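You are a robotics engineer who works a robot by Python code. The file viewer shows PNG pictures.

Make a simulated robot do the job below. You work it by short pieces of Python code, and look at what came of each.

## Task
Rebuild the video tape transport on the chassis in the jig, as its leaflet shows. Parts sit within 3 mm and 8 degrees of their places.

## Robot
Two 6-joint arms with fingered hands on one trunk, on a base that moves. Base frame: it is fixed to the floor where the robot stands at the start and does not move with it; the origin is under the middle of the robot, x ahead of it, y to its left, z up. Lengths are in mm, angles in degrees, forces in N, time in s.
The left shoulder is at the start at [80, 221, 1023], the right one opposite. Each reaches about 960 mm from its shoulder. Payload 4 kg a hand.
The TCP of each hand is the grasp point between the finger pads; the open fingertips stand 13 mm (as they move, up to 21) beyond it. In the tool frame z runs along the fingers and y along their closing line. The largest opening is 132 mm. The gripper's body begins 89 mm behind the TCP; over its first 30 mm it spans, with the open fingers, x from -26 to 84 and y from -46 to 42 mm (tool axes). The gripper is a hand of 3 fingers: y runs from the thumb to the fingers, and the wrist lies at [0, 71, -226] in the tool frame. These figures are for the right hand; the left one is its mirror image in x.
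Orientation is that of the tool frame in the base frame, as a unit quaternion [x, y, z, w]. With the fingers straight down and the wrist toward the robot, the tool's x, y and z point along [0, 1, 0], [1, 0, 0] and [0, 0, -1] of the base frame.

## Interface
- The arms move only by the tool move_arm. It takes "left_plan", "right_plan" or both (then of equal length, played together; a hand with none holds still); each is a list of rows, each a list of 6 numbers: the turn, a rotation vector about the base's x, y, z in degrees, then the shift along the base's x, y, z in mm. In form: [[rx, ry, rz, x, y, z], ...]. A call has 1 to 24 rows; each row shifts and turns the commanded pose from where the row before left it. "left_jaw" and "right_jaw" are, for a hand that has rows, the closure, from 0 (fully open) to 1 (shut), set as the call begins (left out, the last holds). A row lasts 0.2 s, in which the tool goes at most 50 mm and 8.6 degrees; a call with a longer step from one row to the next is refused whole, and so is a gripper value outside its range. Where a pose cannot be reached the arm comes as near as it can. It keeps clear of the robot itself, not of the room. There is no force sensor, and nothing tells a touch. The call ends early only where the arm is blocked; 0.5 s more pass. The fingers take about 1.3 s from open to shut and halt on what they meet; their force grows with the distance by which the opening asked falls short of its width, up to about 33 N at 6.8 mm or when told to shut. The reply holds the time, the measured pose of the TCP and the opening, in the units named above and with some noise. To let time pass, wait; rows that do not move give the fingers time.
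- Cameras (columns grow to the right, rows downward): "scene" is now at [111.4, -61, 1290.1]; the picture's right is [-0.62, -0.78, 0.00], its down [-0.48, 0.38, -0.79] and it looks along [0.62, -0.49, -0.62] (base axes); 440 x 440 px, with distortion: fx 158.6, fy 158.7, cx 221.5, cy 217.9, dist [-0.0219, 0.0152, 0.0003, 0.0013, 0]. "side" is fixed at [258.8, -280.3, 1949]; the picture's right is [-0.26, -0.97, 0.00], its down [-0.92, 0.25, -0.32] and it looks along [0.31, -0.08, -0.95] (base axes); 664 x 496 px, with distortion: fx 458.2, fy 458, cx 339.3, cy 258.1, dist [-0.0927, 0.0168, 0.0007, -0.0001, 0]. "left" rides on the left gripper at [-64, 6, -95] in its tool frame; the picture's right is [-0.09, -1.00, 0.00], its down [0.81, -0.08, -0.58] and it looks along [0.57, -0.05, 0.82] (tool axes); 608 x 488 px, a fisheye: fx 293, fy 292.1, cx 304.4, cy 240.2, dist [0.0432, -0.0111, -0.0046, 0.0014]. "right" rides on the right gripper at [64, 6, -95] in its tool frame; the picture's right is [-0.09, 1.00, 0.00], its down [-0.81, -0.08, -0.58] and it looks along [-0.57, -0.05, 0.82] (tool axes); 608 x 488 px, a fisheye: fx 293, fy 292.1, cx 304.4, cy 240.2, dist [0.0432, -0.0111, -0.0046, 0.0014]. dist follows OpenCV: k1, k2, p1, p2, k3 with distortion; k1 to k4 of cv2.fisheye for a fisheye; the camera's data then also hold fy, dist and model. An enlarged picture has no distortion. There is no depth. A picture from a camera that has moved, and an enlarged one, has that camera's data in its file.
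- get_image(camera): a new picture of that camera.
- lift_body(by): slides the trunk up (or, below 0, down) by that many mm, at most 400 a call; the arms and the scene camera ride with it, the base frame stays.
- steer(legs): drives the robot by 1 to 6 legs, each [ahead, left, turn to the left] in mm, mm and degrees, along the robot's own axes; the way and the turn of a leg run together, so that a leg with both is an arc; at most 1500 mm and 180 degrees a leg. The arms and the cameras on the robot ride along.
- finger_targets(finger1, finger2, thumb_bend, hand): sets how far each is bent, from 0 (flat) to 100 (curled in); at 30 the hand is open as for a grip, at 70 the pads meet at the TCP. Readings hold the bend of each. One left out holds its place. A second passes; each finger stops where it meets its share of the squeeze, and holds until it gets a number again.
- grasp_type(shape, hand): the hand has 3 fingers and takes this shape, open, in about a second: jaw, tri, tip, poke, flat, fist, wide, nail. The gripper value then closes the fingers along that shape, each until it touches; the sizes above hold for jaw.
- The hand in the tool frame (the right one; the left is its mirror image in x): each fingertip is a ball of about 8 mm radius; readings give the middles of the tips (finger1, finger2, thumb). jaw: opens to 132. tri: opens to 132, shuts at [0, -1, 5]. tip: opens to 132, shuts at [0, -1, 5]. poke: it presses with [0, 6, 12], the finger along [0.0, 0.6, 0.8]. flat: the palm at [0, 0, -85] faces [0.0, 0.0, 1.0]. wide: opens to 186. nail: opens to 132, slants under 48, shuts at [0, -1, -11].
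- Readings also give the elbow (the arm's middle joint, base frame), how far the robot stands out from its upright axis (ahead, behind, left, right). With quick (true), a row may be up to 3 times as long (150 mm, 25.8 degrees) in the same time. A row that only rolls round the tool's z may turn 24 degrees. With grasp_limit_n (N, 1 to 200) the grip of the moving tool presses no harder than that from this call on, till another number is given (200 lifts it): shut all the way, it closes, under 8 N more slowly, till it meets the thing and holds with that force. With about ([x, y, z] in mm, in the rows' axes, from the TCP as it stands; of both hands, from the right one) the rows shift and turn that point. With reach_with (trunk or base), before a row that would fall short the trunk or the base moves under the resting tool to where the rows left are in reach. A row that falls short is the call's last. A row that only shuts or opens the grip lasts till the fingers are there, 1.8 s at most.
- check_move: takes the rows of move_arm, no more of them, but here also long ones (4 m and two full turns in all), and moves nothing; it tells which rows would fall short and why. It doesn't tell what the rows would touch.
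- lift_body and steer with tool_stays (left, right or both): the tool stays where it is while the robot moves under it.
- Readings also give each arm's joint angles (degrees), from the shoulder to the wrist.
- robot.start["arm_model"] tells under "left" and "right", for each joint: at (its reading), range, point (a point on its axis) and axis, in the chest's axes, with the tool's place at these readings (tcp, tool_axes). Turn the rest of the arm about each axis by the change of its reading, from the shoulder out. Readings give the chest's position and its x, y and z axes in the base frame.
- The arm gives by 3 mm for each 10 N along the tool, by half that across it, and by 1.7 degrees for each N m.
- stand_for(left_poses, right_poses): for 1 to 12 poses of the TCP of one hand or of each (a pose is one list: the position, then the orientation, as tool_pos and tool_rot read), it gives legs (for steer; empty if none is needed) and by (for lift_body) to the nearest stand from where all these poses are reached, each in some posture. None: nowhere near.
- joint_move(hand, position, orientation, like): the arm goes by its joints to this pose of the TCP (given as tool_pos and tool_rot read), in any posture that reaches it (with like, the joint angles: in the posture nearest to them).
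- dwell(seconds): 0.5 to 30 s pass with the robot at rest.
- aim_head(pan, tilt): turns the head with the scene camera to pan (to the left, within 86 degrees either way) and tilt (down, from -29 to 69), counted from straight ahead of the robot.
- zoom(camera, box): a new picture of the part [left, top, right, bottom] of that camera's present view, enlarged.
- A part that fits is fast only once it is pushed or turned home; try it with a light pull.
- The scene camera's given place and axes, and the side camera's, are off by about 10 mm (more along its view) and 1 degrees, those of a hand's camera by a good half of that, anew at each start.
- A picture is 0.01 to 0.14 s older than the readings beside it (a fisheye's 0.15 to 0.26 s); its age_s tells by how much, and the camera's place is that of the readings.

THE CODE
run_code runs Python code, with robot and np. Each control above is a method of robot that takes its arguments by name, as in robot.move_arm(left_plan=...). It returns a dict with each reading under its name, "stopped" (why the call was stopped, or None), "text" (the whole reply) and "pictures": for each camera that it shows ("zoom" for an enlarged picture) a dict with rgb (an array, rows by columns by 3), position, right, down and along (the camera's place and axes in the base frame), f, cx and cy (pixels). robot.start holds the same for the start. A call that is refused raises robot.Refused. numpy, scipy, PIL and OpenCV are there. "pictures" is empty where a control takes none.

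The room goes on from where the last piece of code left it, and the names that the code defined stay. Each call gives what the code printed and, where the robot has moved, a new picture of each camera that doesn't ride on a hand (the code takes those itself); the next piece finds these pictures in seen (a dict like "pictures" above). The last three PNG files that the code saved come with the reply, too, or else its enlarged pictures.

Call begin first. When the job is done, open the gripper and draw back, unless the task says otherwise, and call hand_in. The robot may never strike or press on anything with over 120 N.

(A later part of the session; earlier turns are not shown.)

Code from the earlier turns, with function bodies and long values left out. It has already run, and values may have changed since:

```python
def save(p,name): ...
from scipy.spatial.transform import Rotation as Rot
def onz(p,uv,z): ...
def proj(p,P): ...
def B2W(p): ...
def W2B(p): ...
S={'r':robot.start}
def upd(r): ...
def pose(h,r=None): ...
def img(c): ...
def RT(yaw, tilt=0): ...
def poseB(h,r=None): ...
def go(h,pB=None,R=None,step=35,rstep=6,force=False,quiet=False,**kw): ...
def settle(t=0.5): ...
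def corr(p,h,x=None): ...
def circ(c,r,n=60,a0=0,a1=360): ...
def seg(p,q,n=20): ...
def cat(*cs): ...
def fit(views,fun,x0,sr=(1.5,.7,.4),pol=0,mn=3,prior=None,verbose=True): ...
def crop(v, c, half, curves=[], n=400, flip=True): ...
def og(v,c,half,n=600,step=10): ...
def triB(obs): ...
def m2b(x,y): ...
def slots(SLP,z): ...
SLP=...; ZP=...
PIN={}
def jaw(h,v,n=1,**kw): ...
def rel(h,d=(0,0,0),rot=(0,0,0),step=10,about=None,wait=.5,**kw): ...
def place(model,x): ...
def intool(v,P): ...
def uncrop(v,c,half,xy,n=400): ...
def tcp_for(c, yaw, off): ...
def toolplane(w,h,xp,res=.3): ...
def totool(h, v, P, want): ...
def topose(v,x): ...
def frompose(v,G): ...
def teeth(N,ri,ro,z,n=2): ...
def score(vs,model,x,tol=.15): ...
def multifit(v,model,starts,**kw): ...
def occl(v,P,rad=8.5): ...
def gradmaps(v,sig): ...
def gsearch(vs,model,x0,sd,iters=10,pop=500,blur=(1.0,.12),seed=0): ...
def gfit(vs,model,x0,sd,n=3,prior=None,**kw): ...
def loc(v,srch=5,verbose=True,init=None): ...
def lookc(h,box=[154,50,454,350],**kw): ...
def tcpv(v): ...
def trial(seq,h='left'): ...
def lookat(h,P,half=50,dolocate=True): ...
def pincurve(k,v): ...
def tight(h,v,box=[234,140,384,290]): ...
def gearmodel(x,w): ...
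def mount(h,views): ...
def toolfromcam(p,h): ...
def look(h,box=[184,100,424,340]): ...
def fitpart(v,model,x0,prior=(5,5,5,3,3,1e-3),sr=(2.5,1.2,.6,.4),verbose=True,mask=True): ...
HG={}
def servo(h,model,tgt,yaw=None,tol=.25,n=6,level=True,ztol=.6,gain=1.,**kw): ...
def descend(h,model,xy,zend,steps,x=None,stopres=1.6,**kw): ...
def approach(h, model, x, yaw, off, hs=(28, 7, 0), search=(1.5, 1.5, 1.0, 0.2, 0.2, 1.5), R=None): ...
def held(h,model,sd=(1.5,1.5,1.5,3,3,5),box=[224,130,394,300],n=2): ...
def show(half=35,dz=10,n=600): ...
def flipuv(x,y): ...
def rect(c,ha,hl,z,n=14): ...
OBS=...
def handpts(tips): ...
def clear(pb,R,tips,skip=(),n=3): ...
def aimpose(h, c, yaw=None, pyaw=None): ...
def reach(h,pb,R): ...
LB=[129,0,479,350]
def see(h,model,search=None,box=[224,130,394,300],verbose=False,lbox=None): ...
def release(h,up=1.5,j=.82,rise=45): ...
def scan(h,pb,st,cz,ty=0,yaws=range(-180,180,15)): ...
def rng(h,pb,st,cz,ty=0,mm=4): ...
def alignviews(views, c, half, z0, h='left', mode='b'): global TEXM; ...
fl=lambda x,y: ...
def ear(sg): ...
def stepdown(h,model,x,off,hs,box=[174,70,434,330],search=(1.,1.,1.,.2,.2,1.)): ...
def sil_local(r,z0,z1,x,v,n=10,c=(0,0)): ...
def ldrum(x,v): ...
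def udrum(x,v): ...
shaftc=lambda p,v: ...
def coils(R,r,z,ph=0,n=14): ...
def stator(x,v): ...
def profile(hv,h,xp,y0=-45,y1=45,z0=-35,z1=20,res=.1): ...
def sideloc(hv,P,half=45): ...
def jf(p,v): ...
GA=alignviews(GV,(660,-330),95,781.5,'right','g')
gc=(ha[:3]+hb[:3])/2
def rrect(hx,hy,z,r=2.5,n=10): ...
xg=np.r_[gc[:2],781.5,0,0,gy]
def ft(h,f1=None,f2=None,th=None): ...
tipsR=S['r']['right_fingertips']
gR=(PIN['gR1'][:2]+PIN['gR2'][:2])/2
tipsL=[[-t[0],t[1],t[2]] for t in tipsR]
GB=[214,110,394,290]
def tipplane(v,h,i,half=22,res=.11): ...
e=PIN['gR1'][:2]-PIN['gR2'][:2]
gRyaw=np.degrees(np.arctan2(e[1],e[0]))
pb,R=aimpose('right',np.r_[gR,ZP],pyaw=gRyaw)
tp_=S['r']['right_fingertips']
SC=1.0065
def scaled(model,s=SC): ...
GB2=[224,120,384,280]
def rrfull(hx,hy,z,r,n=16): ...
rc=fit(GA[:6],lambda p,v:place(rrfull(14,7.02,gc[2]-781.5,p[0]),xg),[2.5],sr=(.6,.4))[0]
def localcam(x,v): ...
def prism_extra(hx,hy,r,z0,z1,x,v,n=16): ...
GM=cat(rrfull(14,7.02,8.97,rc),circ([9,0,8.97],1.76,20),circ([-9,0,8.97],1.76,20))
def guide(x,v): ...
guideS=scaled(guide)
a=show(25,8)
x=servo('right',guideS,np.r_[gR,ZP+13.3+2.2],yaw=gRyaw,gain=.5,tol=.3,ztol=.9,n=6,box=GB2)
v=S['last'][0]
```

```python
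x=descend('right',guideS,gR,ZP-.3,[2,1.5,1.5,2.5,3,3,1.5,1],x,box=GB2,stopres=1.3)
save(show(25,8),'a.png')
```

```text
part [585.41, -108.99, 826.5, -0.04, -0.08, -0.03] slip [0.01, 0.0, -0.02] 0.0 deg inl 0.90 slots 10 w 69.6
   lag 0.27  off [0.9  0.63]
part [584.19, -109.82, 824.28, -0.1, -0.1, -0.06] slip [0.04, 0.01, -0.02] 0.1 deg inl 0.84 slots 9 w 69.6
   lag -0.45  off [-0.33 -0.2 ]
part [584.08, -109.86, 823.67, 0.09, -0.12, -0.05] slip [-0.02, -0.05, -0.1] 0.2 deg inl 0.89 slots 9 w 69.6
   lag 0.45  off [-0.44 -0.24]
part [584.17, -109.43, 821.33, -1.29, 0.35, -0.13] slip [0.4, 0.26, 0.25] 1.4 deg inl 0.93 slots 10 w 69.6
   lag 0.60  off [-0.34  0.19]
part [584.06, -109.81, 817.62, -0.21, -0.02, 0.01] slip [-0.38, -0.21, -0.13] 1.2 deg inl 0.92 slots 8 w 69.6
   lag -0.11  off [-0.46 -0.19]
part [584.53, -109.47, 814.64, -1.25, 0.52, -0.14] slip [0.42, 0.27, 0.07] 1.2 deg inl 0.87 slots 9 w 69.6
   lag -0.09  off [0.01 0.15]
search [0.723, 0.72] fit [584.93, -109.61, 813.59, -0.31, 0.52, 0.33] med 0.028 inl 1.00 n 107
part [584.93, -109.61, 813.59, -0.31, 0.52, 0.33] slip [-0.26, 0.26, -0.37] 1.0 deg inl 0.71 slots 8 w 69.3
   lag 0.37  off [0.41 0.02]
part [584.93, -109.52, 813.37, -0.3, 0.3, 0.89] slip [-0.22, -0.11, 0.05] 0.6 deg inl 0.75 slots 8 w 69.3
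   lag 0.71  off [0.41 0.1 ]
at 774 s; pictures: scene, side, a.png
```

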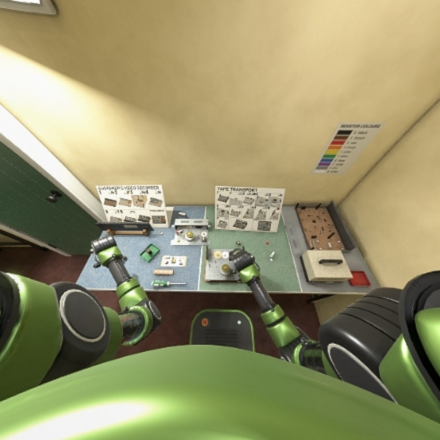

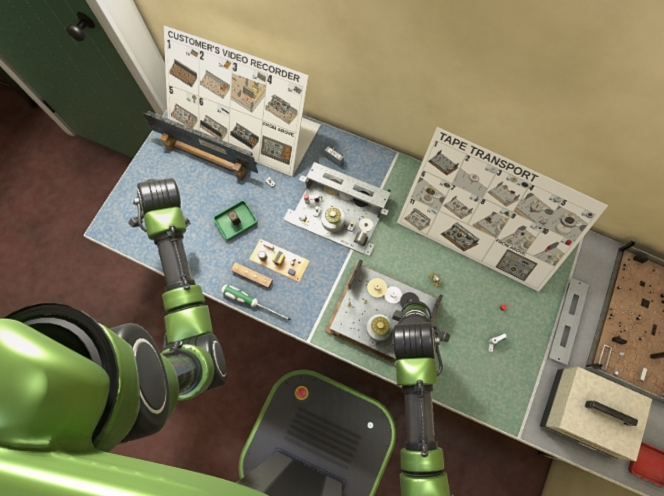

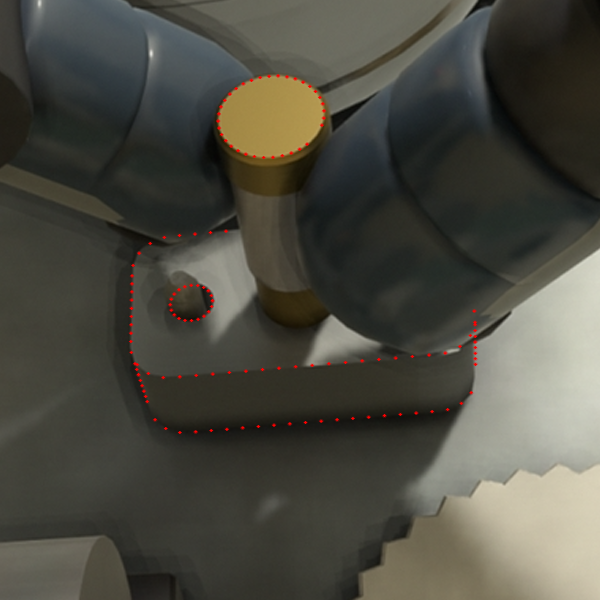

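```python
rel('right',[0,0,.8],wait=0); ft('right',None,65,65.5); settle(1.); rel('right',[0,0,40],step=7)
v=lookc('right',LB); xs,cu=gfit(v,guideS,x,(.5,.5,.5,1,1,1),n=1); a=crop(v,x[:3]+[0,0,8],45,[cu],n=600); XGR=xs
OBS['guideR']=('c',gR,4,845.5); OBS['guideRb']=('b',(gR[0]-14,gR[0]+14),(gR[1]-7,gR[1]+7),822.5)
go('right',poseB('right')[0]*[1,1,0]+[0,0,915]); go('right',[610,-320,915],145); upd(robot.grasp_type(shape='jaw',hand='right'))
jaw('left',.75,grasp_limit_n=6)
go('left',[760,400,900],-115); settle()
w=corr(img('left'),'left'); v=look('left',[204,150,404,350])
save(np.hstack([a,v['rgb'][::-1,::-1][:600]]),'a.png'); save(og(w,(830,385,790),100,700,20),'b.png')
```

```text
tips [[12.1, 73.9, 6.4], [-11.6, 15.3, 4.8], [0.6, -16.8, 4.1]] [30.0, 65.0, 65.0]
loc [-0.01, 0.01, 0.06, -1.12, -2.02, -1.96] slots 12 med 0.062
search [0.759] fit [584.88, -110.05, 813.7, -0.36, -0.02, 1.77] med 0.083 inl 0.79 n 160
right at [ 584.1 -115.1  915.3] yaw -176.1 tilt 5.5 w 76.5 mg 16
right at [ 611.2 -319.8  915.7] yaw 145.0 tilt 0.0 w 76.5 mg 17
left at [757.5 401.2 900.4] yaw -115.1 tilt 0.2 w 32.4 mg 28
at 786 s; pictures: scene, side, a.png, b.png
```

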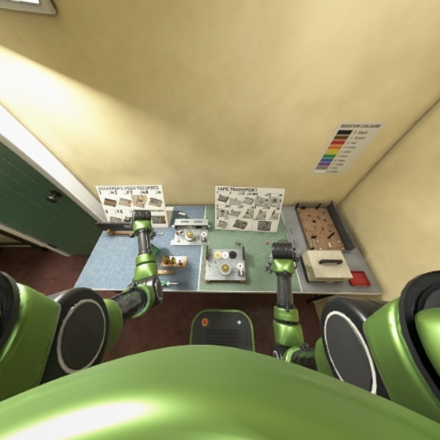

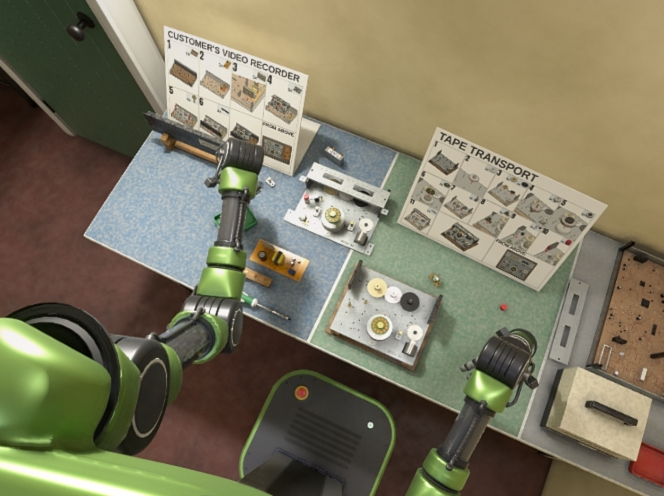

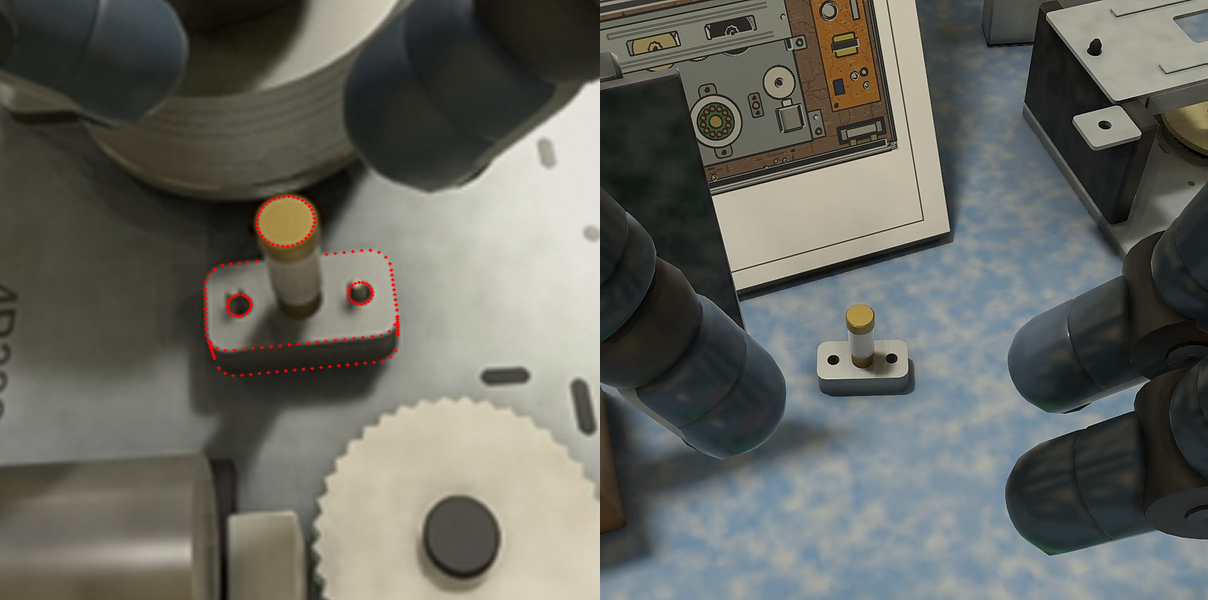

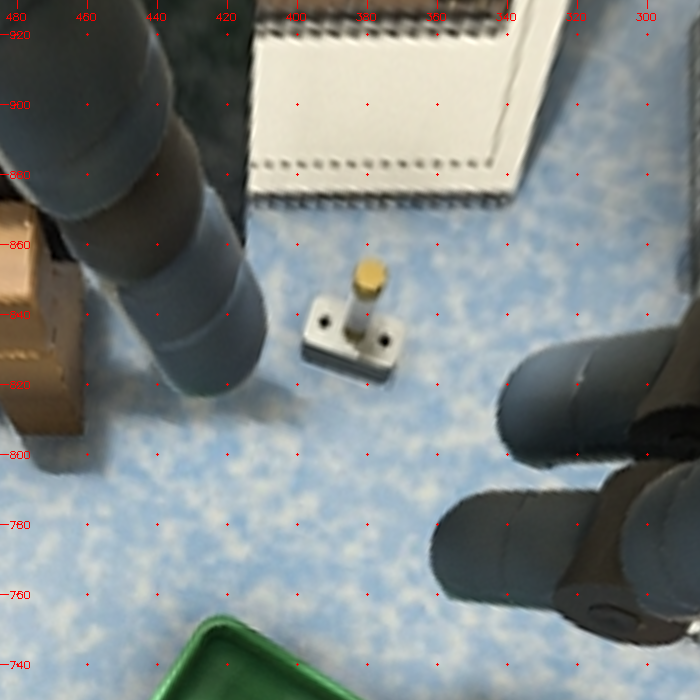

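```python
p=img('left'); save(p,'l.png'); save(img('side'),'s.png'); save(img('scene'),'sc.png'); print(poseB('left'),poseB('right'))
```

```text
(array([758.04, 401.02, 900.3 ]), np.float64(-115.07895014913363), np.float64(0.3240725031985799)) (array([ 611.47, -319.96,  915.6 ]), np.float64(145.0013107899993), np.float64(0.0))
at 786 s; pictures: l.png, s.png, sc.png
```

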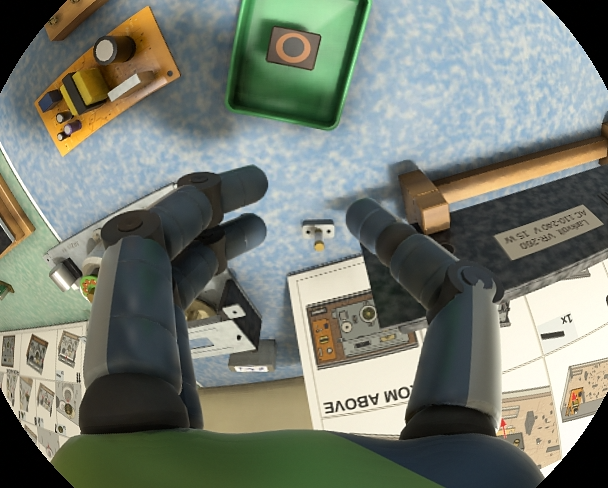

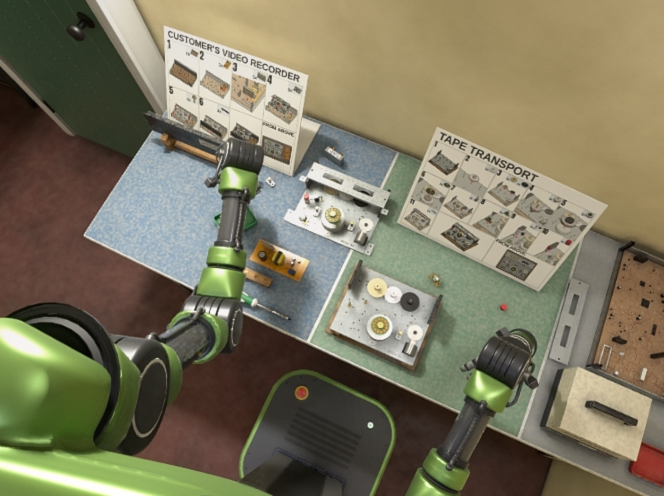

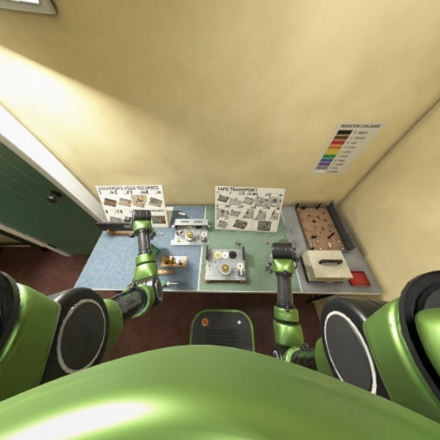

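```python
h='left'
AV=[]
v0=look(h,[254,100,534,380]); AV.append(v0)
go(h,[757.5,341,930],-115); settle(); AV.append(look(h,[290,100,570,380]))
go(h,[735,420,960],-115); settle(); AV.append(look(h,[254,100,534,380]))
print([v['rgb'].shape for v in AV])
for i,v in enumerate(AV): save(v['rgb'],'a%d.png'%i)
```

```text
left at [759.8 341.8 931. ] yaw -115.0 tilt 0.2 w 32.4 mg 37
left at [735.4 419.1 961.6] yaw -115.0 tilt 0.2 w 32.4 mg 34
[(608, 608, 3), (608, 608, 3), (608, 608, 3)]
at 789 s; pictures: scene, side, a0.png, a1.png, a2.png
```

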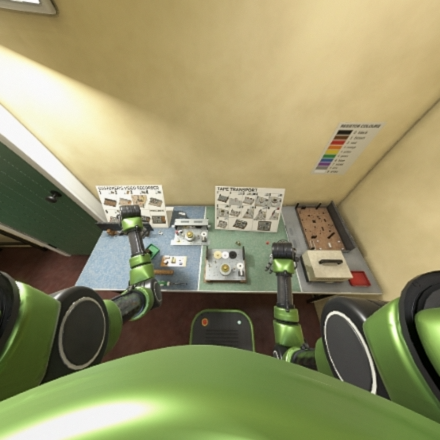

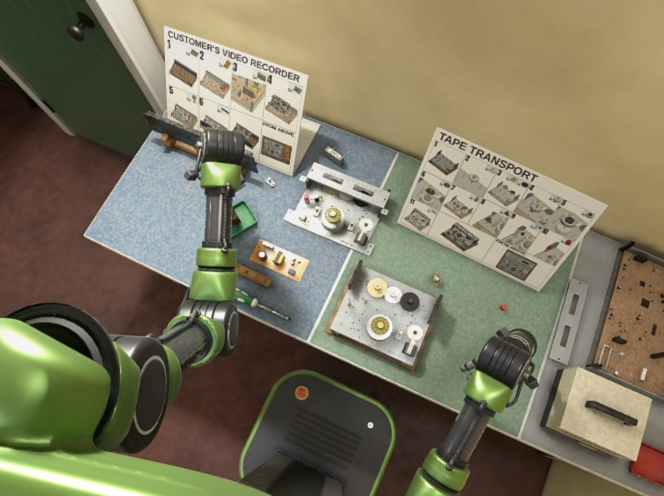

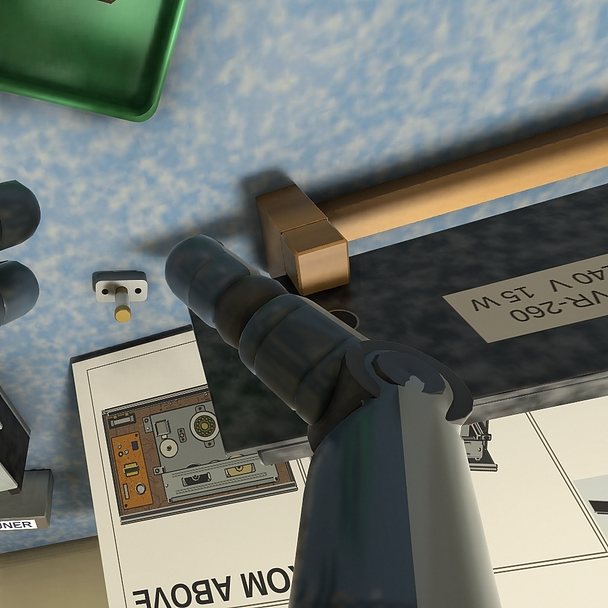

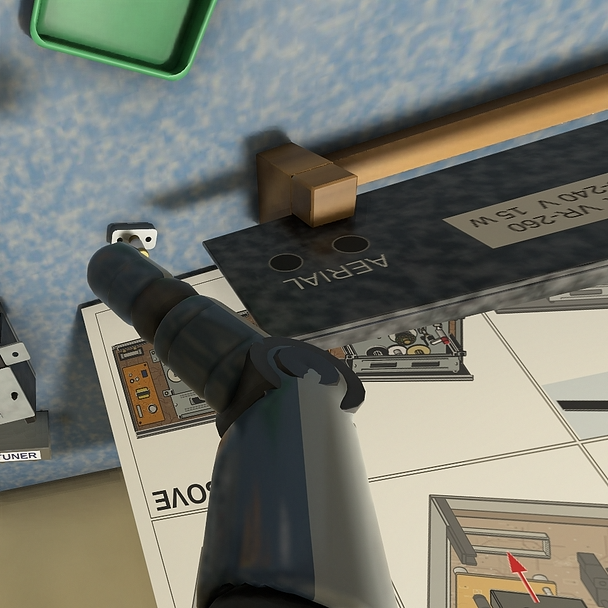

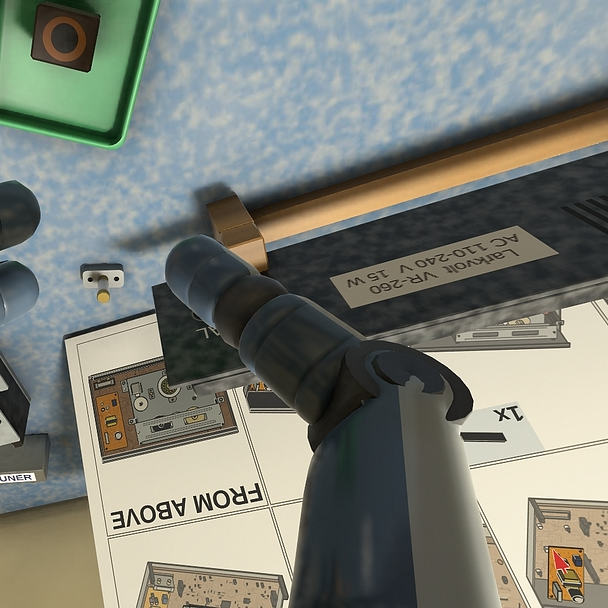

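```python
def T3(d): 
    X,e=triB([(AV[i],np.array(uv,float)) for i,uv in d.items()]); return X.round(1),np.round(e,1)
print('panel bottom corner',T3({1:(203,241),2:(153,284)}))
print('panel top corner',T3({0:(226,450),2:(168,385)}))
print('leaflet corner',T3({0:(70,357),1:(81,305),2:(63,337)}))
print('leaflet pic corner',T3({0:(122,524),1:(137,438),2:(103,463)}))
print('leaflet F',T3({1:(152,518),2:(104,545)}))
print('foot top corner',T3({0:(301,294),1:(312,228)}),T3({0:(349,285),1:(354,218)}),T3({0:(296,254),1:(310,187)}))
print('label',T3({0:(442,295),1:(443,219),2:(330,277)}),T3({0:(486,343),1:(494,249),2:(350,310)}))
print('guide top',T3({0:(122,316),2:(103,297)}))
print('panel top far',T3({0:(470,401),1:(372,312),2:(372,338)}))
```

```text
panel bottom corner (array([832.1, 418.2, 823.7]), array([0.6, 0.6]))
panel top corner (array([839.4, 416.5, 901.3]), array([0.5, 0.5]))
leaflet corner (array([872.8, 339.4, 791. ]), array([2.2, 1.2, 1.2]))
leaflet pic corner (array([925.7, 351.8, 869.2]), array([0.7, 0.6, 0.2]))
leaflet F (array([935.6, 348.7, 916.2]), array([2.2, 2.2]))
foot top corner (array([830.2, 463.2, 843.6]), array([1.5, 1.5])) (array([831.1, 481.5, 844.8]), array([1.2, 1.2])) (array([809.5, 463.1, 843. ]), array([0.4, 0.4]))
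label (array([833.1, 506.7, 862.2]), array([1.4, 1.3, 0.2])) (array([834.1, 505.5, 888.3]), array([1.6, 1.2, 0.6]))
guide top (array([843.7, 381.4, 801.9]), array([0.1, 0.1]))
panel top far (array([940.7, 539.4, 811.7]), array([15.1, 17.3, 10.1]))
at 789 s; pictures: none, as the robot has not moved
```

```python
go(h,[790,330,965],-148); settle(); p=corr(img(h),h); uv=proj(p,B2W([850,410,850])); print(uv)
def bx(uv,hf): 
    uu=np.clip(uv[0],hf,608-hf);vv=np.clip(uv[1],hf,488-hf); return [uu-hf,vv-hf,uu+hf,vv+hf]
AV.append(look(h,bx(uv,140)))
go(h,[800,270,950],-105); settle(); p=corr(img(h),h); uv=proj(p,B2W([850,410,850])); print(uv)
AV.append(look(h,bx(uv,140)))
for i in (3,4): save(AV[i]['rgb'],'a%d.png'%i)
```

```text
left at [785.9 329.3 963. ] yaw -147.8 tilt nan w 32.4 mg 11
[433.8 117.3]
left at [801.2 271.2 950.1] yaw -105.2 tilt 0.0 w 32.4 mg 18
[479.49 181.95]
at 794 s; pictures: scene, side, a3.png, a4.png
```

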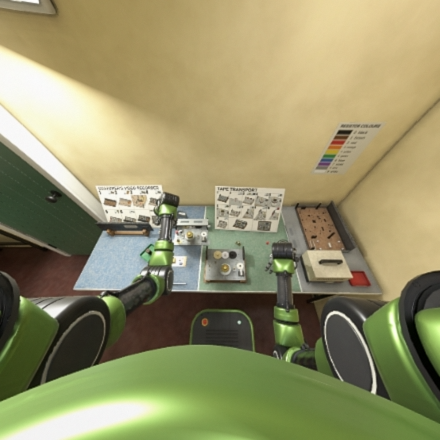

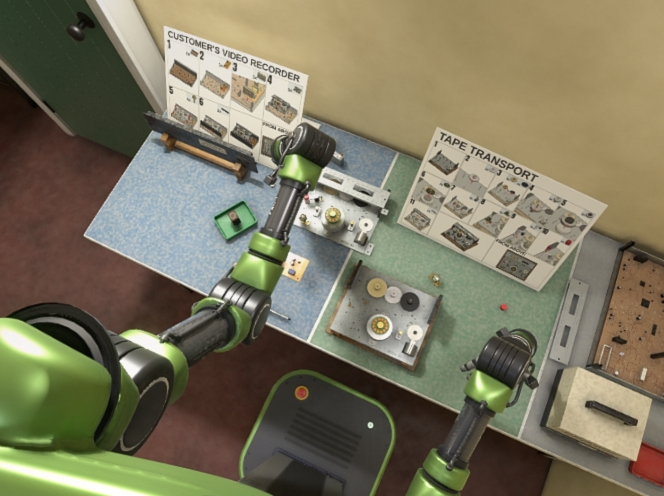

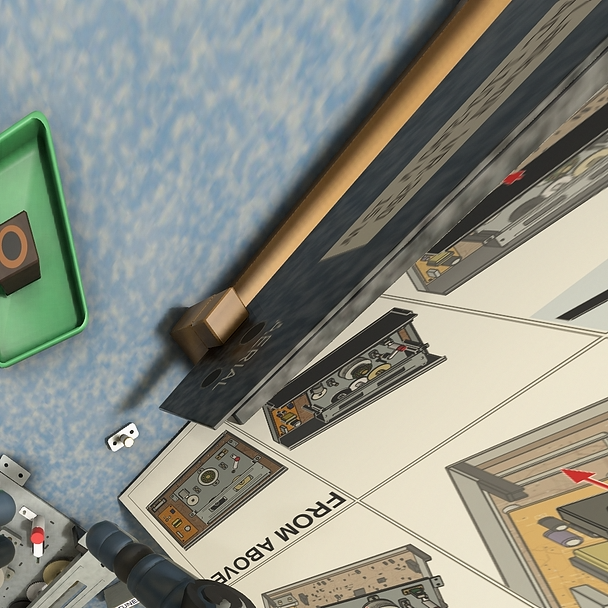

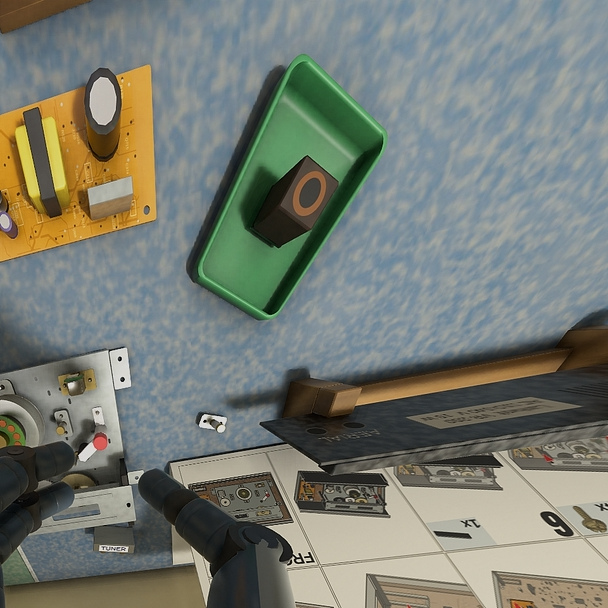

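```python
print('panel bottom corner',T3({1:(203,241),2:(153,284),3:(159,408),4:(260,424)}))
print('panel top corner',T3({0:(226,450),2:(168,385),3:(214,428),4:(322,466)}))
print('panel top back',T3({0:(227,455),3:(217,430),4:(324,469)}))
print('tab',T3({3:(242,425),4:(333,475)}))
print('leaflet corner',T3({0:(70,357),1:(81,305),2:(63,337),3:(118,497),4:(169,462)}))
print('leaflet pic corner',T3({0:(122,524),1:(137,438),2:(103,463),3:(185,550)}))
print('leaflet cross',T3({2:(274,510),3:(357,500)}))
print('guide top',T3({0:(122,316),2:(103,297),3:(128,444),4:(223,427)}))
print('sample wall ear',T3({3:(4,455),4:(127,346)}), 'on z', W2B(onz(AV[4],(127,346),813)).round(0), W2B(onz(AV[4],(143,471),813)).round(0))
im=np.hstack([og(AV[4],[835,350,782],100,n=600,step=20),og(AV[0],[835,350,782],100,n=600,step=20)]); save(im,'o.png')
```

```text
panel bottom corner (array([834.1, 418.2, 821.6]), array([0.7, 1.2, 0.9, 1.7]))
panel top corner (array([838.6, 417.2, 903.6]), array([1.7, 1.3, 0.4, 2.8]))
panel top back (array([840.4, 417.7, 905. ]), array([2.4, 0.5, 2.9]))
tab (array([848.3, 427. , 906.5]), array([0.4, 0.4]))
leaflet corner (array([878.4, 337.5, 784.3]), array([2.5, 1.8, 1.2, 0.4, 1.4]))
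leaflet pic corner (array([924.6, 351.9, 869.8]), array([0.7, 0.7, 0.4, 0.6]))
leaflet cross (array([945.3, 447.5, 910.2]), array([1.3, 1.3]))
guide top (array([834.2, 384.4, 816.9]), array([1. , 0.5, 1.5, 0.9]))
sample wall ear (array([750.8, 300.5, 790.2]), array([0.6, 0.6])) on z [750. 299. 813.] [872. 302. 813.]
at 794 s; pictures: o.png
```

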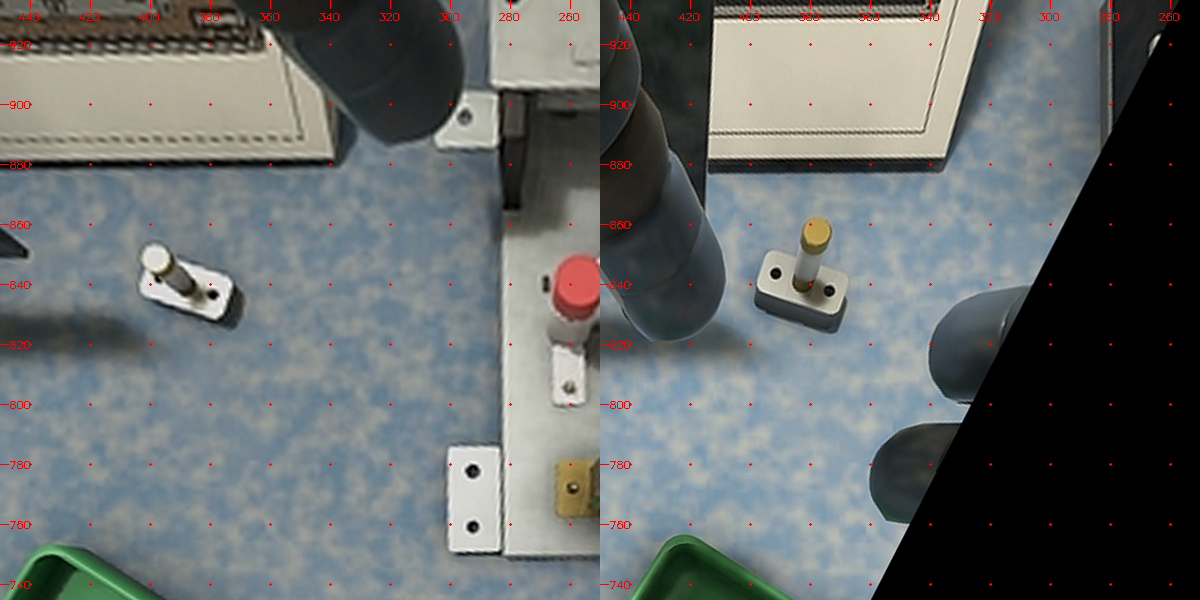

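```python
def boxd(P,lo,hi): return np.linalg.norm(np.maximum(0,np.maximum(np.array(lo)-P,P-np.array(hi))),axis=1)
def bodypts(h):
    sg=-1 if h=='left' else 1
    g=np.mgrid[-28:28.1:8,-46:46.1:9.2,-138:-84:17.6].reshape(3,-1).T
    c=np.mgrid[28:84.1:8,-22:34.1:8,-130:-79:16.6].reshape(3,-1).T*[sg,1,1]
    return np.vstack([g,c])
def clearA(pb,R,tips,h='left'):
    P,Rr=handpts(tips); Bp=bodypts(h); P=np.vstack([P,Bp]); Rr=np.r_[Rr,np.zeros(len(Bp))]; P=W2B(R.apply(P))+pb
    n=np.array([-1,0,.53]);n/=np.linalg.norm(n)
    lf_=np.hypot(np.maximum(0,(P-[876,0,784])@n),np.maximum(0,337-P[:,1]))
    d=dict(panel=boxd(P,[832,415,818],[851,800,908]),foot=boxd(P,[805,460,780],[880,485,846]),leaf=lf_,sample=boxd(P,[750,40,780],[935,285,845]),ear=boxd(P,[750,280,780],[935,303,795]),tray=boxd(P,[640,340,780],[757,470,812]),tab=P[:,2]-782)
    return sorted([(round(float((v-Rr).min()),1),k) for k,v in d.items()])
print(tipsL,tipsR)
gA=np.array([835,384.5,782.])
def RTT(yaw,ty=0,tx=0): return RT(yaw,ty)*Rot.from_euler('x',tx,degrees=True)
tl=[[-12,74,5],[12,14,6],[0,-13,5]]
for yaw in (-100,-115,-127,-135,-145,-155):
    for ty in (-20,-10,0,10,20):
        R=RTT(yaw,ty); pb=gA+[0,0,26]-W2B(R.apply([6,0,4])); rc_=reach('left',pb,R)
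        print(yaw,ty,clearA(pb,R,tl)[:3],rc_ and rc_[0])
```

```text
[[-11.7, 55.6, 6.6], [12.0, 27.1, 6.2], [0.7, -22.4, 4.8]] [[11.7, 55.6, 6.6], [-12.0, 27.1, 6.2], [-0.7, -22.4, 4.8]]
-100 -20 [(-11.6, 'panel'), (12.6, 'ear'), (13.1, 'tab')] None
-100 -10 [(-12.0, 'panel'), (10.2, 'ear'), (14.0, 'tab')] None
-100 0 [(-12.0, 'panel'), (7.8, 'ear'), (15.0, 'tab')] 33
-100 10 [(-9.3, 'panel'), (5.7, 'ear'), (12.9, 'tab')] 49
-100 20 [(-6.8, 'panel'), (3.9, 'ear'), (9.9, 'tab')] 57
-115 -20 [(-8.8, 'panel'), (13.1, 'tab'), (19.4, 'ear')] None
-115 -10 [(-11.0, 'panel'), (14.0, 'tab'), (17.7, 'ear')] 14
-115 0 [(-12.0, 'panel'), (15.0, 'tab'), (16.1, 'ear')] 41
-115 10 [(-12.0, 'panel'), (12.9, 'tab'), (14.6, 'ear')] 52
-115 20 [(-12.0, 'panel'), (9.9, 'tab'), (13.0, 'foot')] 57
-127 -20 [(-2.6, 'panel'), (11.2, 'tray'), (13.1, 'tab')] None
-127 -10 [(-6.3, 'panel'), (10.5, 'tray'), (14.0, 'tab')] 32
-127 0 [(-11.4, 'panel'), (10.4, 'tray'), (15.0, 'tab')] 45
-127 10 [(-12.0, 'panel'), (9.3, 'tray'), (12.9, 'tab')] 41
-127 20 [(-12.0, 'panel'), (7.4, 'tray'), (9.9, 'tab')] 35
-135 -20 [(0.0, 'panel'), (4.5, 'tray'), (13.1, 'tab')] None
-135 -10 [(-2.1, 'panel'), (4.0, 'tray'), (14.0, 'tab')] 37
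-135 0 [(-7.7, 'panel'), (3.9, 'tray'), (15.0, 'tab')] 35
-135 10 [(-12.0, 'panel'), (3.3, 'tray'), (12.9, 'tab')] 28
-135 20 [(-12.0, 'panel'), (1.9, 'tray'), (9.9, 'tab')] 18
-145 -20 [(-1.4, 'tray'), (0.0, 'panel'), (13.1, 'tab')] 30
-145 -10 [(-1.9, 'tray'), (0.0, 'panel'), (14.0, 'tab')] 27
-145 0 [(-2.1, 'panel'), (-1.9, 'tray'), (15.0, 'tab')] 19
-145 10 [(-12.0, 'panel'), (-2.3, 'tray'), (12.9, 'tab')] 9
-145 20 [(-12.0, 'panel'), (-3.2, 'tray'), (9.9, 'tab')] -3
-155 -20 [(-5.2, 'tray'), (0.0, 'panel'), (13.1, 'tab')] 22
-155 -10 [(-5.6, 'tray'), (0.0, 'panel'), (14.0, 'tab')] 11
-155 0 [(-5.7, 'tray'), (0.0, 'panel'), (15.0, 'tab')] 1
-155 10 [(-11.9, 'panel'), (-5.8, 'tray'), (12.9, 'tab')] -6
-155 20 [(-12.0, 'panel'), (-6.4, 'tray'), (9.9, 'tab')] 6
at 794 s; pictures: none, as the robot has not moved
```

```python
def clearA(pb,R,tips,h='left'):
    P,Rr=handpts(tips); Bp=bodypts(h); P=np.vstack([P,Bp]); Rr=np.r_[Rr,np.zeros(len(Bp))]; P=W2B(R.apply(P))+pb
    n=np.array([-1,0,.53]);n/=np.linalg.norm(n)
    lf_=np.hypot(np.maximum(0,(P-[876,0,784])@n),np.maximum(0,337-P[:,1]))
    d=dict(panel=boxd(P,[832,415,818],[851,800,908]),foot=boxd(P,[805,460,780],[880,485,846]),leaf=lf_,sample=boxd(P,[750,40,780],[935,285,845]),ear=boxd(P,[750,280,780],[935,303,795]),tray=boxd(P,[640,375,780],[757,490,812]),tab=P[:,2]-782)
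    return sorted([(round(float((v-Rr).min()),1),k) for k,v in d.items()])
tr=[[12,74,5],[-12,16,6],[0,-15,5]]
for yaw in (160,170,180,190,200,210):
    for ty in (-10,-5,0):
        R=RTT(yaw,ty); pb=gA+[0,0,26]-W2B(R.apply([-6,0,4])); print(yaw,ty,clearA(pb,R,tr,'right')[:4])
def rng2(h,pb,st,hd,cz,ty=0,mm=4):
    q=Rot.from_euler('z',-hd,degrees=True).apply(np.array(pb,float)-[st[0],st[1],cz])
    return [(a+hd,b+hd) for a,b in rng(h,q,(0,0),0,ty,mm)]
for st,hd in (((198,200),0),((198,300),0),((198,400),0),((260,300),0),((260,400),0),((198,150),20),((198,250),20),((240,200),25)):
    for cz in (1400,1472): print(st,hd,cz,rng2('right',[835,378,812],st,hd,cz),rng2('right',[835,378,900],st,hd,cz),rng2('right',[590,378,812],st,hd,cz))
print({k:v for k,v in S['r'].items() if k not in('pictures','text')})
```

```text
160 -10 [(-6.8, 'tray'), (12.9, 'tab'), (14.7, 'panel'), (22.3, 'leaf')]
160 -5 [(-6.6, 'tray'), (14.1, 'panel'), (14.4, 'tab'), (21.8, 'leaf')]
160 0 [(-6.7, 'tray'), (6.7, 'panel'), (15.0, 'tab'), (20.9, 'leaf')]
170 -10 [(-6.9, 'tray'), (12.9, 'tab'), (17.8, 'panel'), (18.5, 'leaf')]
170 -5 [(-7.0, 'tray'), (14.4, 'tab'), (15.4, 'panel'), (18.4, 'leaf')]
170 0 [(-7.0, 'tray'), (7.6, 'panel'), (15.0, 'tab'), (18.1, 'leaf')]
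180 -10 [(-0.0, 'tray'), (12.9, 'tab'), (15.8, 'leaf'), (20.6, 'panel')]
180 -5 [(0.3, 'tray'), (14.4, 'tab'), (16.2, 'leaf'), (16.4, 'panel')]
180 0 [(0.4, 'tray'), (8.5, 'panel'), (15.0, 'tab'), (16.6, 'leaf')]
190 -10 [(12.9, 'tab'), (13.2, 'tray'), (14.2, 'leaf'), (21.2, 'panel')]
190 -5 [(13.4, 'panel'), (13.5, 'tray'), (14.4, 'tab'), (15.3, 'leaf')]
190 0 [(5.6, 'panel'), (13.5, 'tray'), (15.0, 'tab'), (16.3, 'leaf')]
200 -10 [(12.9, 'tab'), (14.0, 'leaf'), (17.1, 'panel'), (26.4, 'tray')]
200 -5 [(9.3, 'panel'), (14.4, 'tab'), (15.7, 'leaf'), (26.7, 'tray')]
200 0 [(2.4, 'panel'), (15.0, 'tab'), (17.2, 'leaf'), (26.6, 'tray')]
210 -10 [(12.3, 'panel'), (12.9, 'tab'), (15.0, 'leaf'), (21.6, 'ear')]
210 -5 [(4.5, 'panel'), (14.4, 'tab'), (17.3, 'leaf'), (21.9, 'ear')]
210 0 [(0.0, 'panel'), (15.0, 'tab'), (19.4, 'leaf'), (22.3, 'ear')]
(198, 200) 0 1400 [(195, 205), (225, 235)] [(150, 205), (225, 265)] [(115, 220), (245, 265)]
(198, 200) 0 1472 [] [(180, 205), (225, 250)] [(0, 30), (75, 220), (240, 265)]
(198, 300) 0 1400 [(135, 200), (220, 265)] [(95, 195), (220, 265)] [(120, 210), (235, 265)]
(198, 300) 0 1472 [(180, 200), (215, 235)] [(125, 195), (220, 265)] [(95, 215), (235, 265)]
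(198, 400) 0 1400 [(90, 190), (210, 265)] [(85, 185), (210, 265)] [(110, 200), (225, 265)]
(198, 400) 0 1472 [(130, 190), (210, 265)] [(85, 190), (210, 265)] [(90, 205), (220, 265)]
(260, 300) 0 1400 [(90, 200), (220, 265)] [(105, 200), (225, 265)] [(130, 220), (240, 265)]
(260, 300) 0 1472 [(130, 200), (220, 265)] [(80, 200), (220, 265)] [(105, 220), (240, 265)]
(260, 400) 0 1400 [(75, 190), (215, 265)] [(105, 190), (215, 265)] [(120, 210), (230, 265)]
(260, 400) 0 1472 [(85, 190), (210, 265)] [(80, 190), (215, 265)] [(100, 210), (225, 265)]
(198, 150) 20 1400 [(150, 210), (230, 285)] [(110, 210), (230, 285)] [(130, 230), (250, 285)]
(198, 150) 20 1472 [(195, 210), (230, 245)] [(140, 210), (230, 285)] [(20, 30), (90, 230), (250, 285)]
(198, 250) 20 1400 [(90, 200), (225, 285)] [(105, 200), (225, 285)] [(130, 220), (245, 285)]
(198, 250) 20 1472 [(130, 205), (220, 285)] [(80, 200), (225, 285)] [(110, 220), (240, 285)]
(240, 200) 25 1400 [(25, 25), (50, 210), (230, 290)] [(115, 205), (230, 290)] [(140, 230), (255, 290)]
(240, 200) 25 1472 [(115, 210), (230, 290)] [(90, 205), (230, 290)] [(120, 230), (250, 290)]
{'stopped': None, 'time_s': 794.5, 'left_tool_pos': [790.1, -302.0, 950.6], 'left_tool_rot': [0.888, -0.46, -0.001, -0.001], 'left_gripper_width': 32.4, 'left_shape': 'jaw', 'left_bend': [60.0, 60.0, 60.0], 'left_fingertips': [[-12.6, 24.0, 4.8], [11.9, 24.5, 6.5], [0.1, -26.2, 3.5]], 'left_joint angles': [1.8, 20.1, 0.0, 83.6, -37.9, -89.8, -111.8], 'left_elbow': [463.9, -130.7, 1136.0], 'right_tool_pos': [267.0, -636.4, 915.5], 'right_tool_rot': [-0.133, 0.991, 0.0, 0.0], 'right_gripper_width': 132.0, 'right_shape': 'jaw', 'right_bend': [30.0, 30.0, 28.0], 'right_fingertips': [[12.1, 73.7, 5.4], [-12.9, 74.5, 5.2], [0.4, -75.6, 4.5]], 'right_joint angles': [4.8,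 -15.9, 0.0, 119.0, -20.5, -68.4, -148.1], 'right_elbow': [3.5, -328.4, 1103.5], 'trunk travel left (down, up)': [-725.0, 115.0], 'robot x, y, heading': [129.5, -150.2, -39.7], 'stands out': [646.0, 290.0, 372.0, 360.0], 'chest position': [131.4, -153.8, 1472.0], 'chest axes': [[0.7717, -0.6359, -0.002], [0.6359, 0.7717, 0.0], [0.0016, -0.0013, 1.0]], 'head pan, tilt': [0.1, 55.1]}
at 794 s; pictures: none, as the robot has not moved
```

```python
go('left',[800,271,1010],-105); go('left',[640,260,1060],-120)
go('right',[611,-320,1030],160)
r=upd(robot.aim_head(pan=60,tilt=55)); save(img('scene'),'sc.png')
r=upd(robot.aim_head(pan=0,tilt=55)); print(r['stands out'])
```

```text
left at [ 799.5  271.5 1009. ] yaw -105.2 tilt 0.0 w 32.4 mg 18
left at [ 641.6  259.9 1061.6] yaw -119.9 tilt 0.3 w 32.4 mg 12
right at [ 608.4 -320.5 1030.3] yaw 160.0 tilt 0.2 w 132.0 mg 2
[498.0, 290.0, 357.0, 371.0]
at 803 s; pictures: scene, side, sc.png
```

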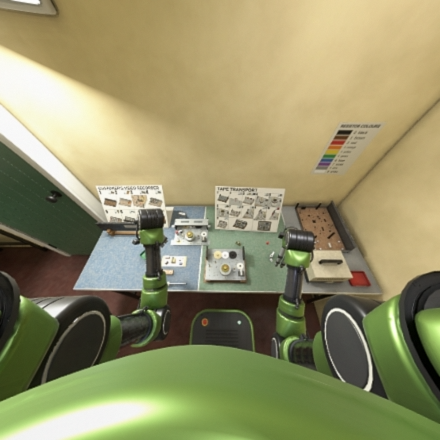

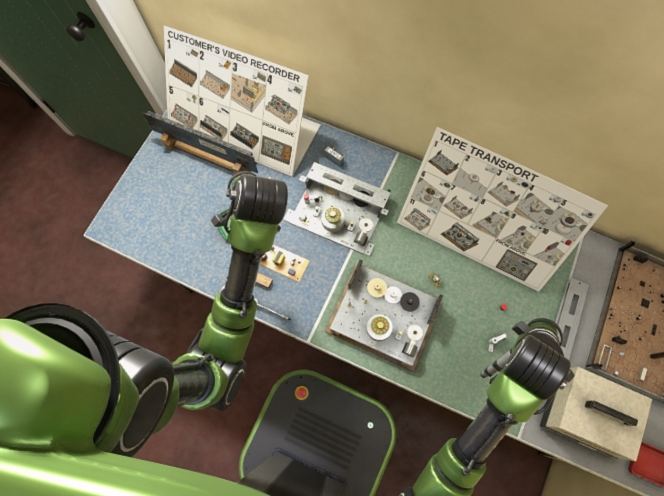

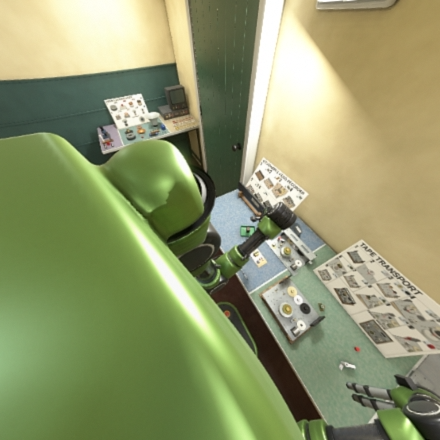

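```python
r=upd(robot.steer(legs=[[0,360,0],[40,0,0]])); print(r['robot x, y, heading'],W2B([*r['robot x, y, heading'][:2],0]),r['chest position'],poseB('left'),poseB('right'))
r=upd(robot.lift_body(by=-25)); print(r['chest position'],poseB('left'),poseB('right'))
robot.grasp_type(shape='jaw',hand='right'); jaw('right',.75,grasp_limit_n=6)
for pb in ([760,370,990],[800,378,960],[835,378,900],[835,378,812]): print(pb,reach('right',pb,RT(185,-5)))
```

```text
[395.4, 106.4, -39.4] [236.84 334.02   0.  ] [392.9, 103.8, 1471.6] (array([ 677.81,  626.02, 1062.4 ]), np.float64(-119.87741116423499), np.float64(0.32401841045537016)) (array([ 647.38,   44.07, 1030.7 ]), np.float64(159.86906564207445), np.float64(0.22925779183438885))
[394.0, 104.6, 1447.7] (array([ 678.45,  625.25, 1037.  ]), np.float64(-119.87729071543264), np.float64(0.16200952905397611)) (array([ 648.79,   45.49, 1006.4 ]), np.float64(159.86923481030152), np.float64(0.25631791796114))
[760, 370, 990] (18, array([ -32.,   13.,    0.,  104.,  -14.,  -79., -154.]))
[800, 378, 960] (19, array([ -30.,   17.,    0.,   93.,  -13.,  -72., -153.]))
[835, 378, 900] (19, array([ -28.,   21.,    0.,   78.,  -13.,  -60., -153.]))
[835, 378, 812] (24, array([ -28.,   22.,    0.,   61.,  -16.,  -45., -148.]))
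at 811 s; pictures: scene, side
```

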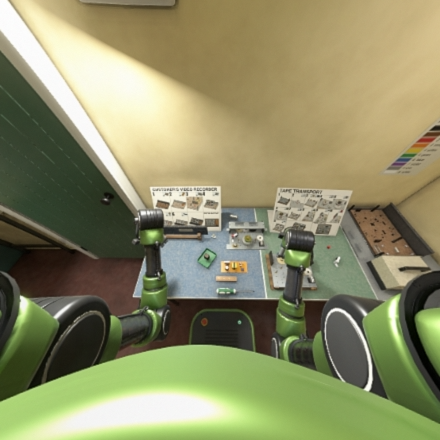

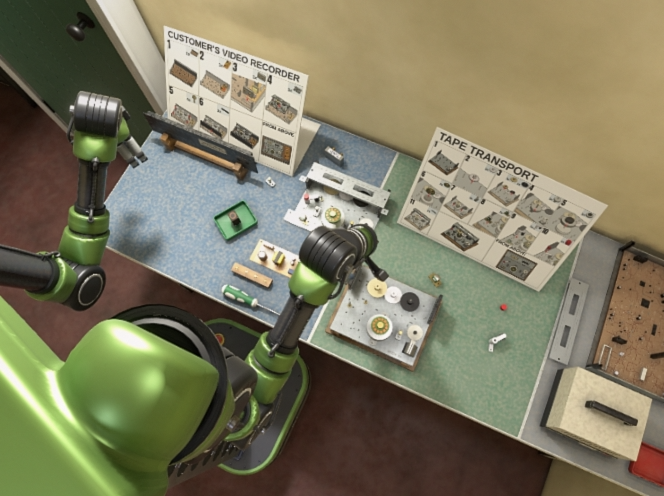

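```python
h='right'; RA=RT(185,-5)
go(h,[740,300,1000],170); go(h,[800,350,950],RA); settle()
v1=look(h,[174,70,434,330])
go(h,[825,368,900],RA); ft(h,40,64.5,65.5); settle(3)
v2=look(h,[174,70,434,330])
x0=np.r_[gA,0,0,-107]
save(np.hstack([crop(v,gA+[0,0,15],60,[place(guide(x0,v),x0)],n=600) for v in (v1,v2)]),'o.png'); save(img(h),'r.png'); print(S['r']['right_fingertips'])
```

```text
right at [740.4 301.3 997.6] yaw 170.3 tilt 0.1 w 34.5 mg 6
right at [799.  350.1 950.6] yaw -175.2 tilt 5.1 w 34.5 mg 16
right at [825.5 368.6 903.5] yaw -175.1 tilt 5.2 w 34.5 mg 17
   tips [[12.4, 44.7, 7.6], [-11.8, 17.9, 5.6], [-0.9, -17.7, 4.0]] [47.0, 64.0, 64.0]
[[12.4, 57.1, 4.9], [-11.8, 17.9, 5.6], [-0.9, -17.7, 4.0]]
at 821 s; pictures: scene, side, o.png, r.png
```

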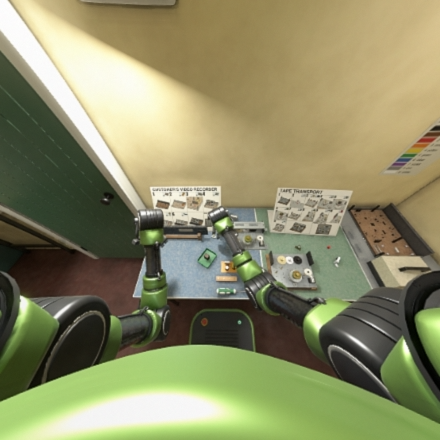

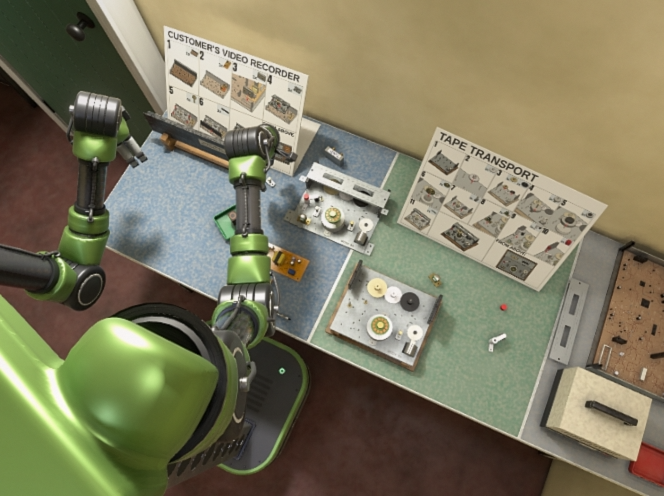

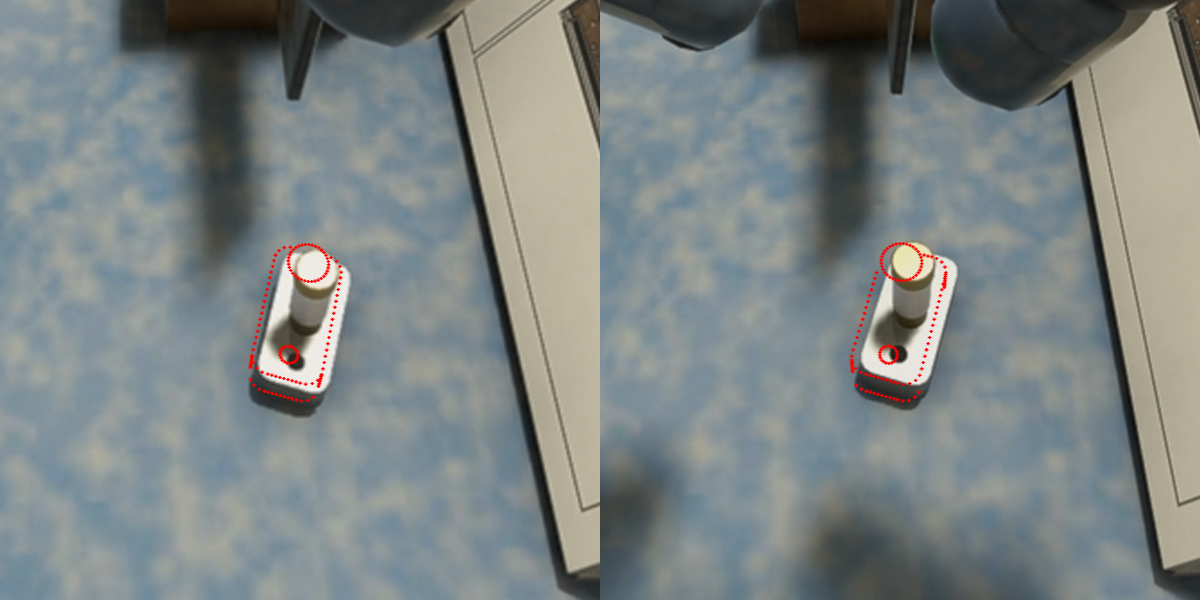

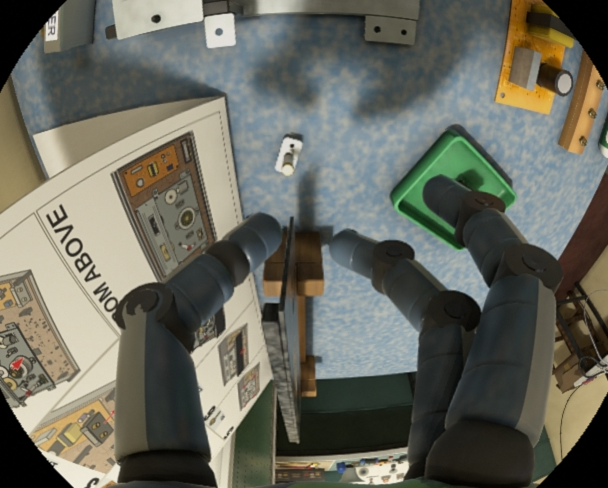

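```python
print(HG['right'][0], 'part z axis in tool',HG['right'][1].apply([0,0,1.]), 'up in tool now',RA.inv().apply([0,0,1.]))
x,cu=gfit(v2,guide,np.r_[gA+[2,-1,0],0,0,-107],(2,2,1.,.2,.2,3),n=2)
offA=np.array([-6,0,4.])+RA.inv().apply([0,0,-26.]); print(offA)
S['last']=(v2,v2,x,cu)
x=stepdown(h,guide,x,offA,[45,28]); save(np.hstack([show(40,15),img(h)['rgb'][:, :600].repeat(1,0)[np.arange(600)*488//600]]),'o.png')
p_,R_=pose(h); print(clearA(W2B(p_),R_,S['r']['right_fingertips'],'right'))
```

```text
[-5.21 -2.87 29.31] part z axis in tool [-0.05  0.08 -1.  ] up in tool now [-0.09 -0.   -1.  ]
search [0.852, 0.852] fit [837.08, 384.02, 783.05, -0.01, 0.11, -108.0] med 0.048 inl 0.89 n 135
[-3.73  0.   29.9 ]
search [0.83] fit [836.97, 384.16, 782.44, -0.12, 0.08, -108.1] med 0.028 inl 0.98 n 133
   in tool [-0.4   0.02 74.05]
search [0.832] fit [837.11, 384.14, 782.72, -0.27, 0.03, -108.15] med 0.024 inl 0.96 n 144
   in tool [-1.35 -0.86 57.19]
[(22.0, 'panel'), (25.5, 'tray'), (28.3, 'leaf'), (42.7, 'tab'), (60.4, 'ear'), (62.9, 'foot'), (64.1, 'sample')]
at 825 s; pictures: scene, side, o.png
```

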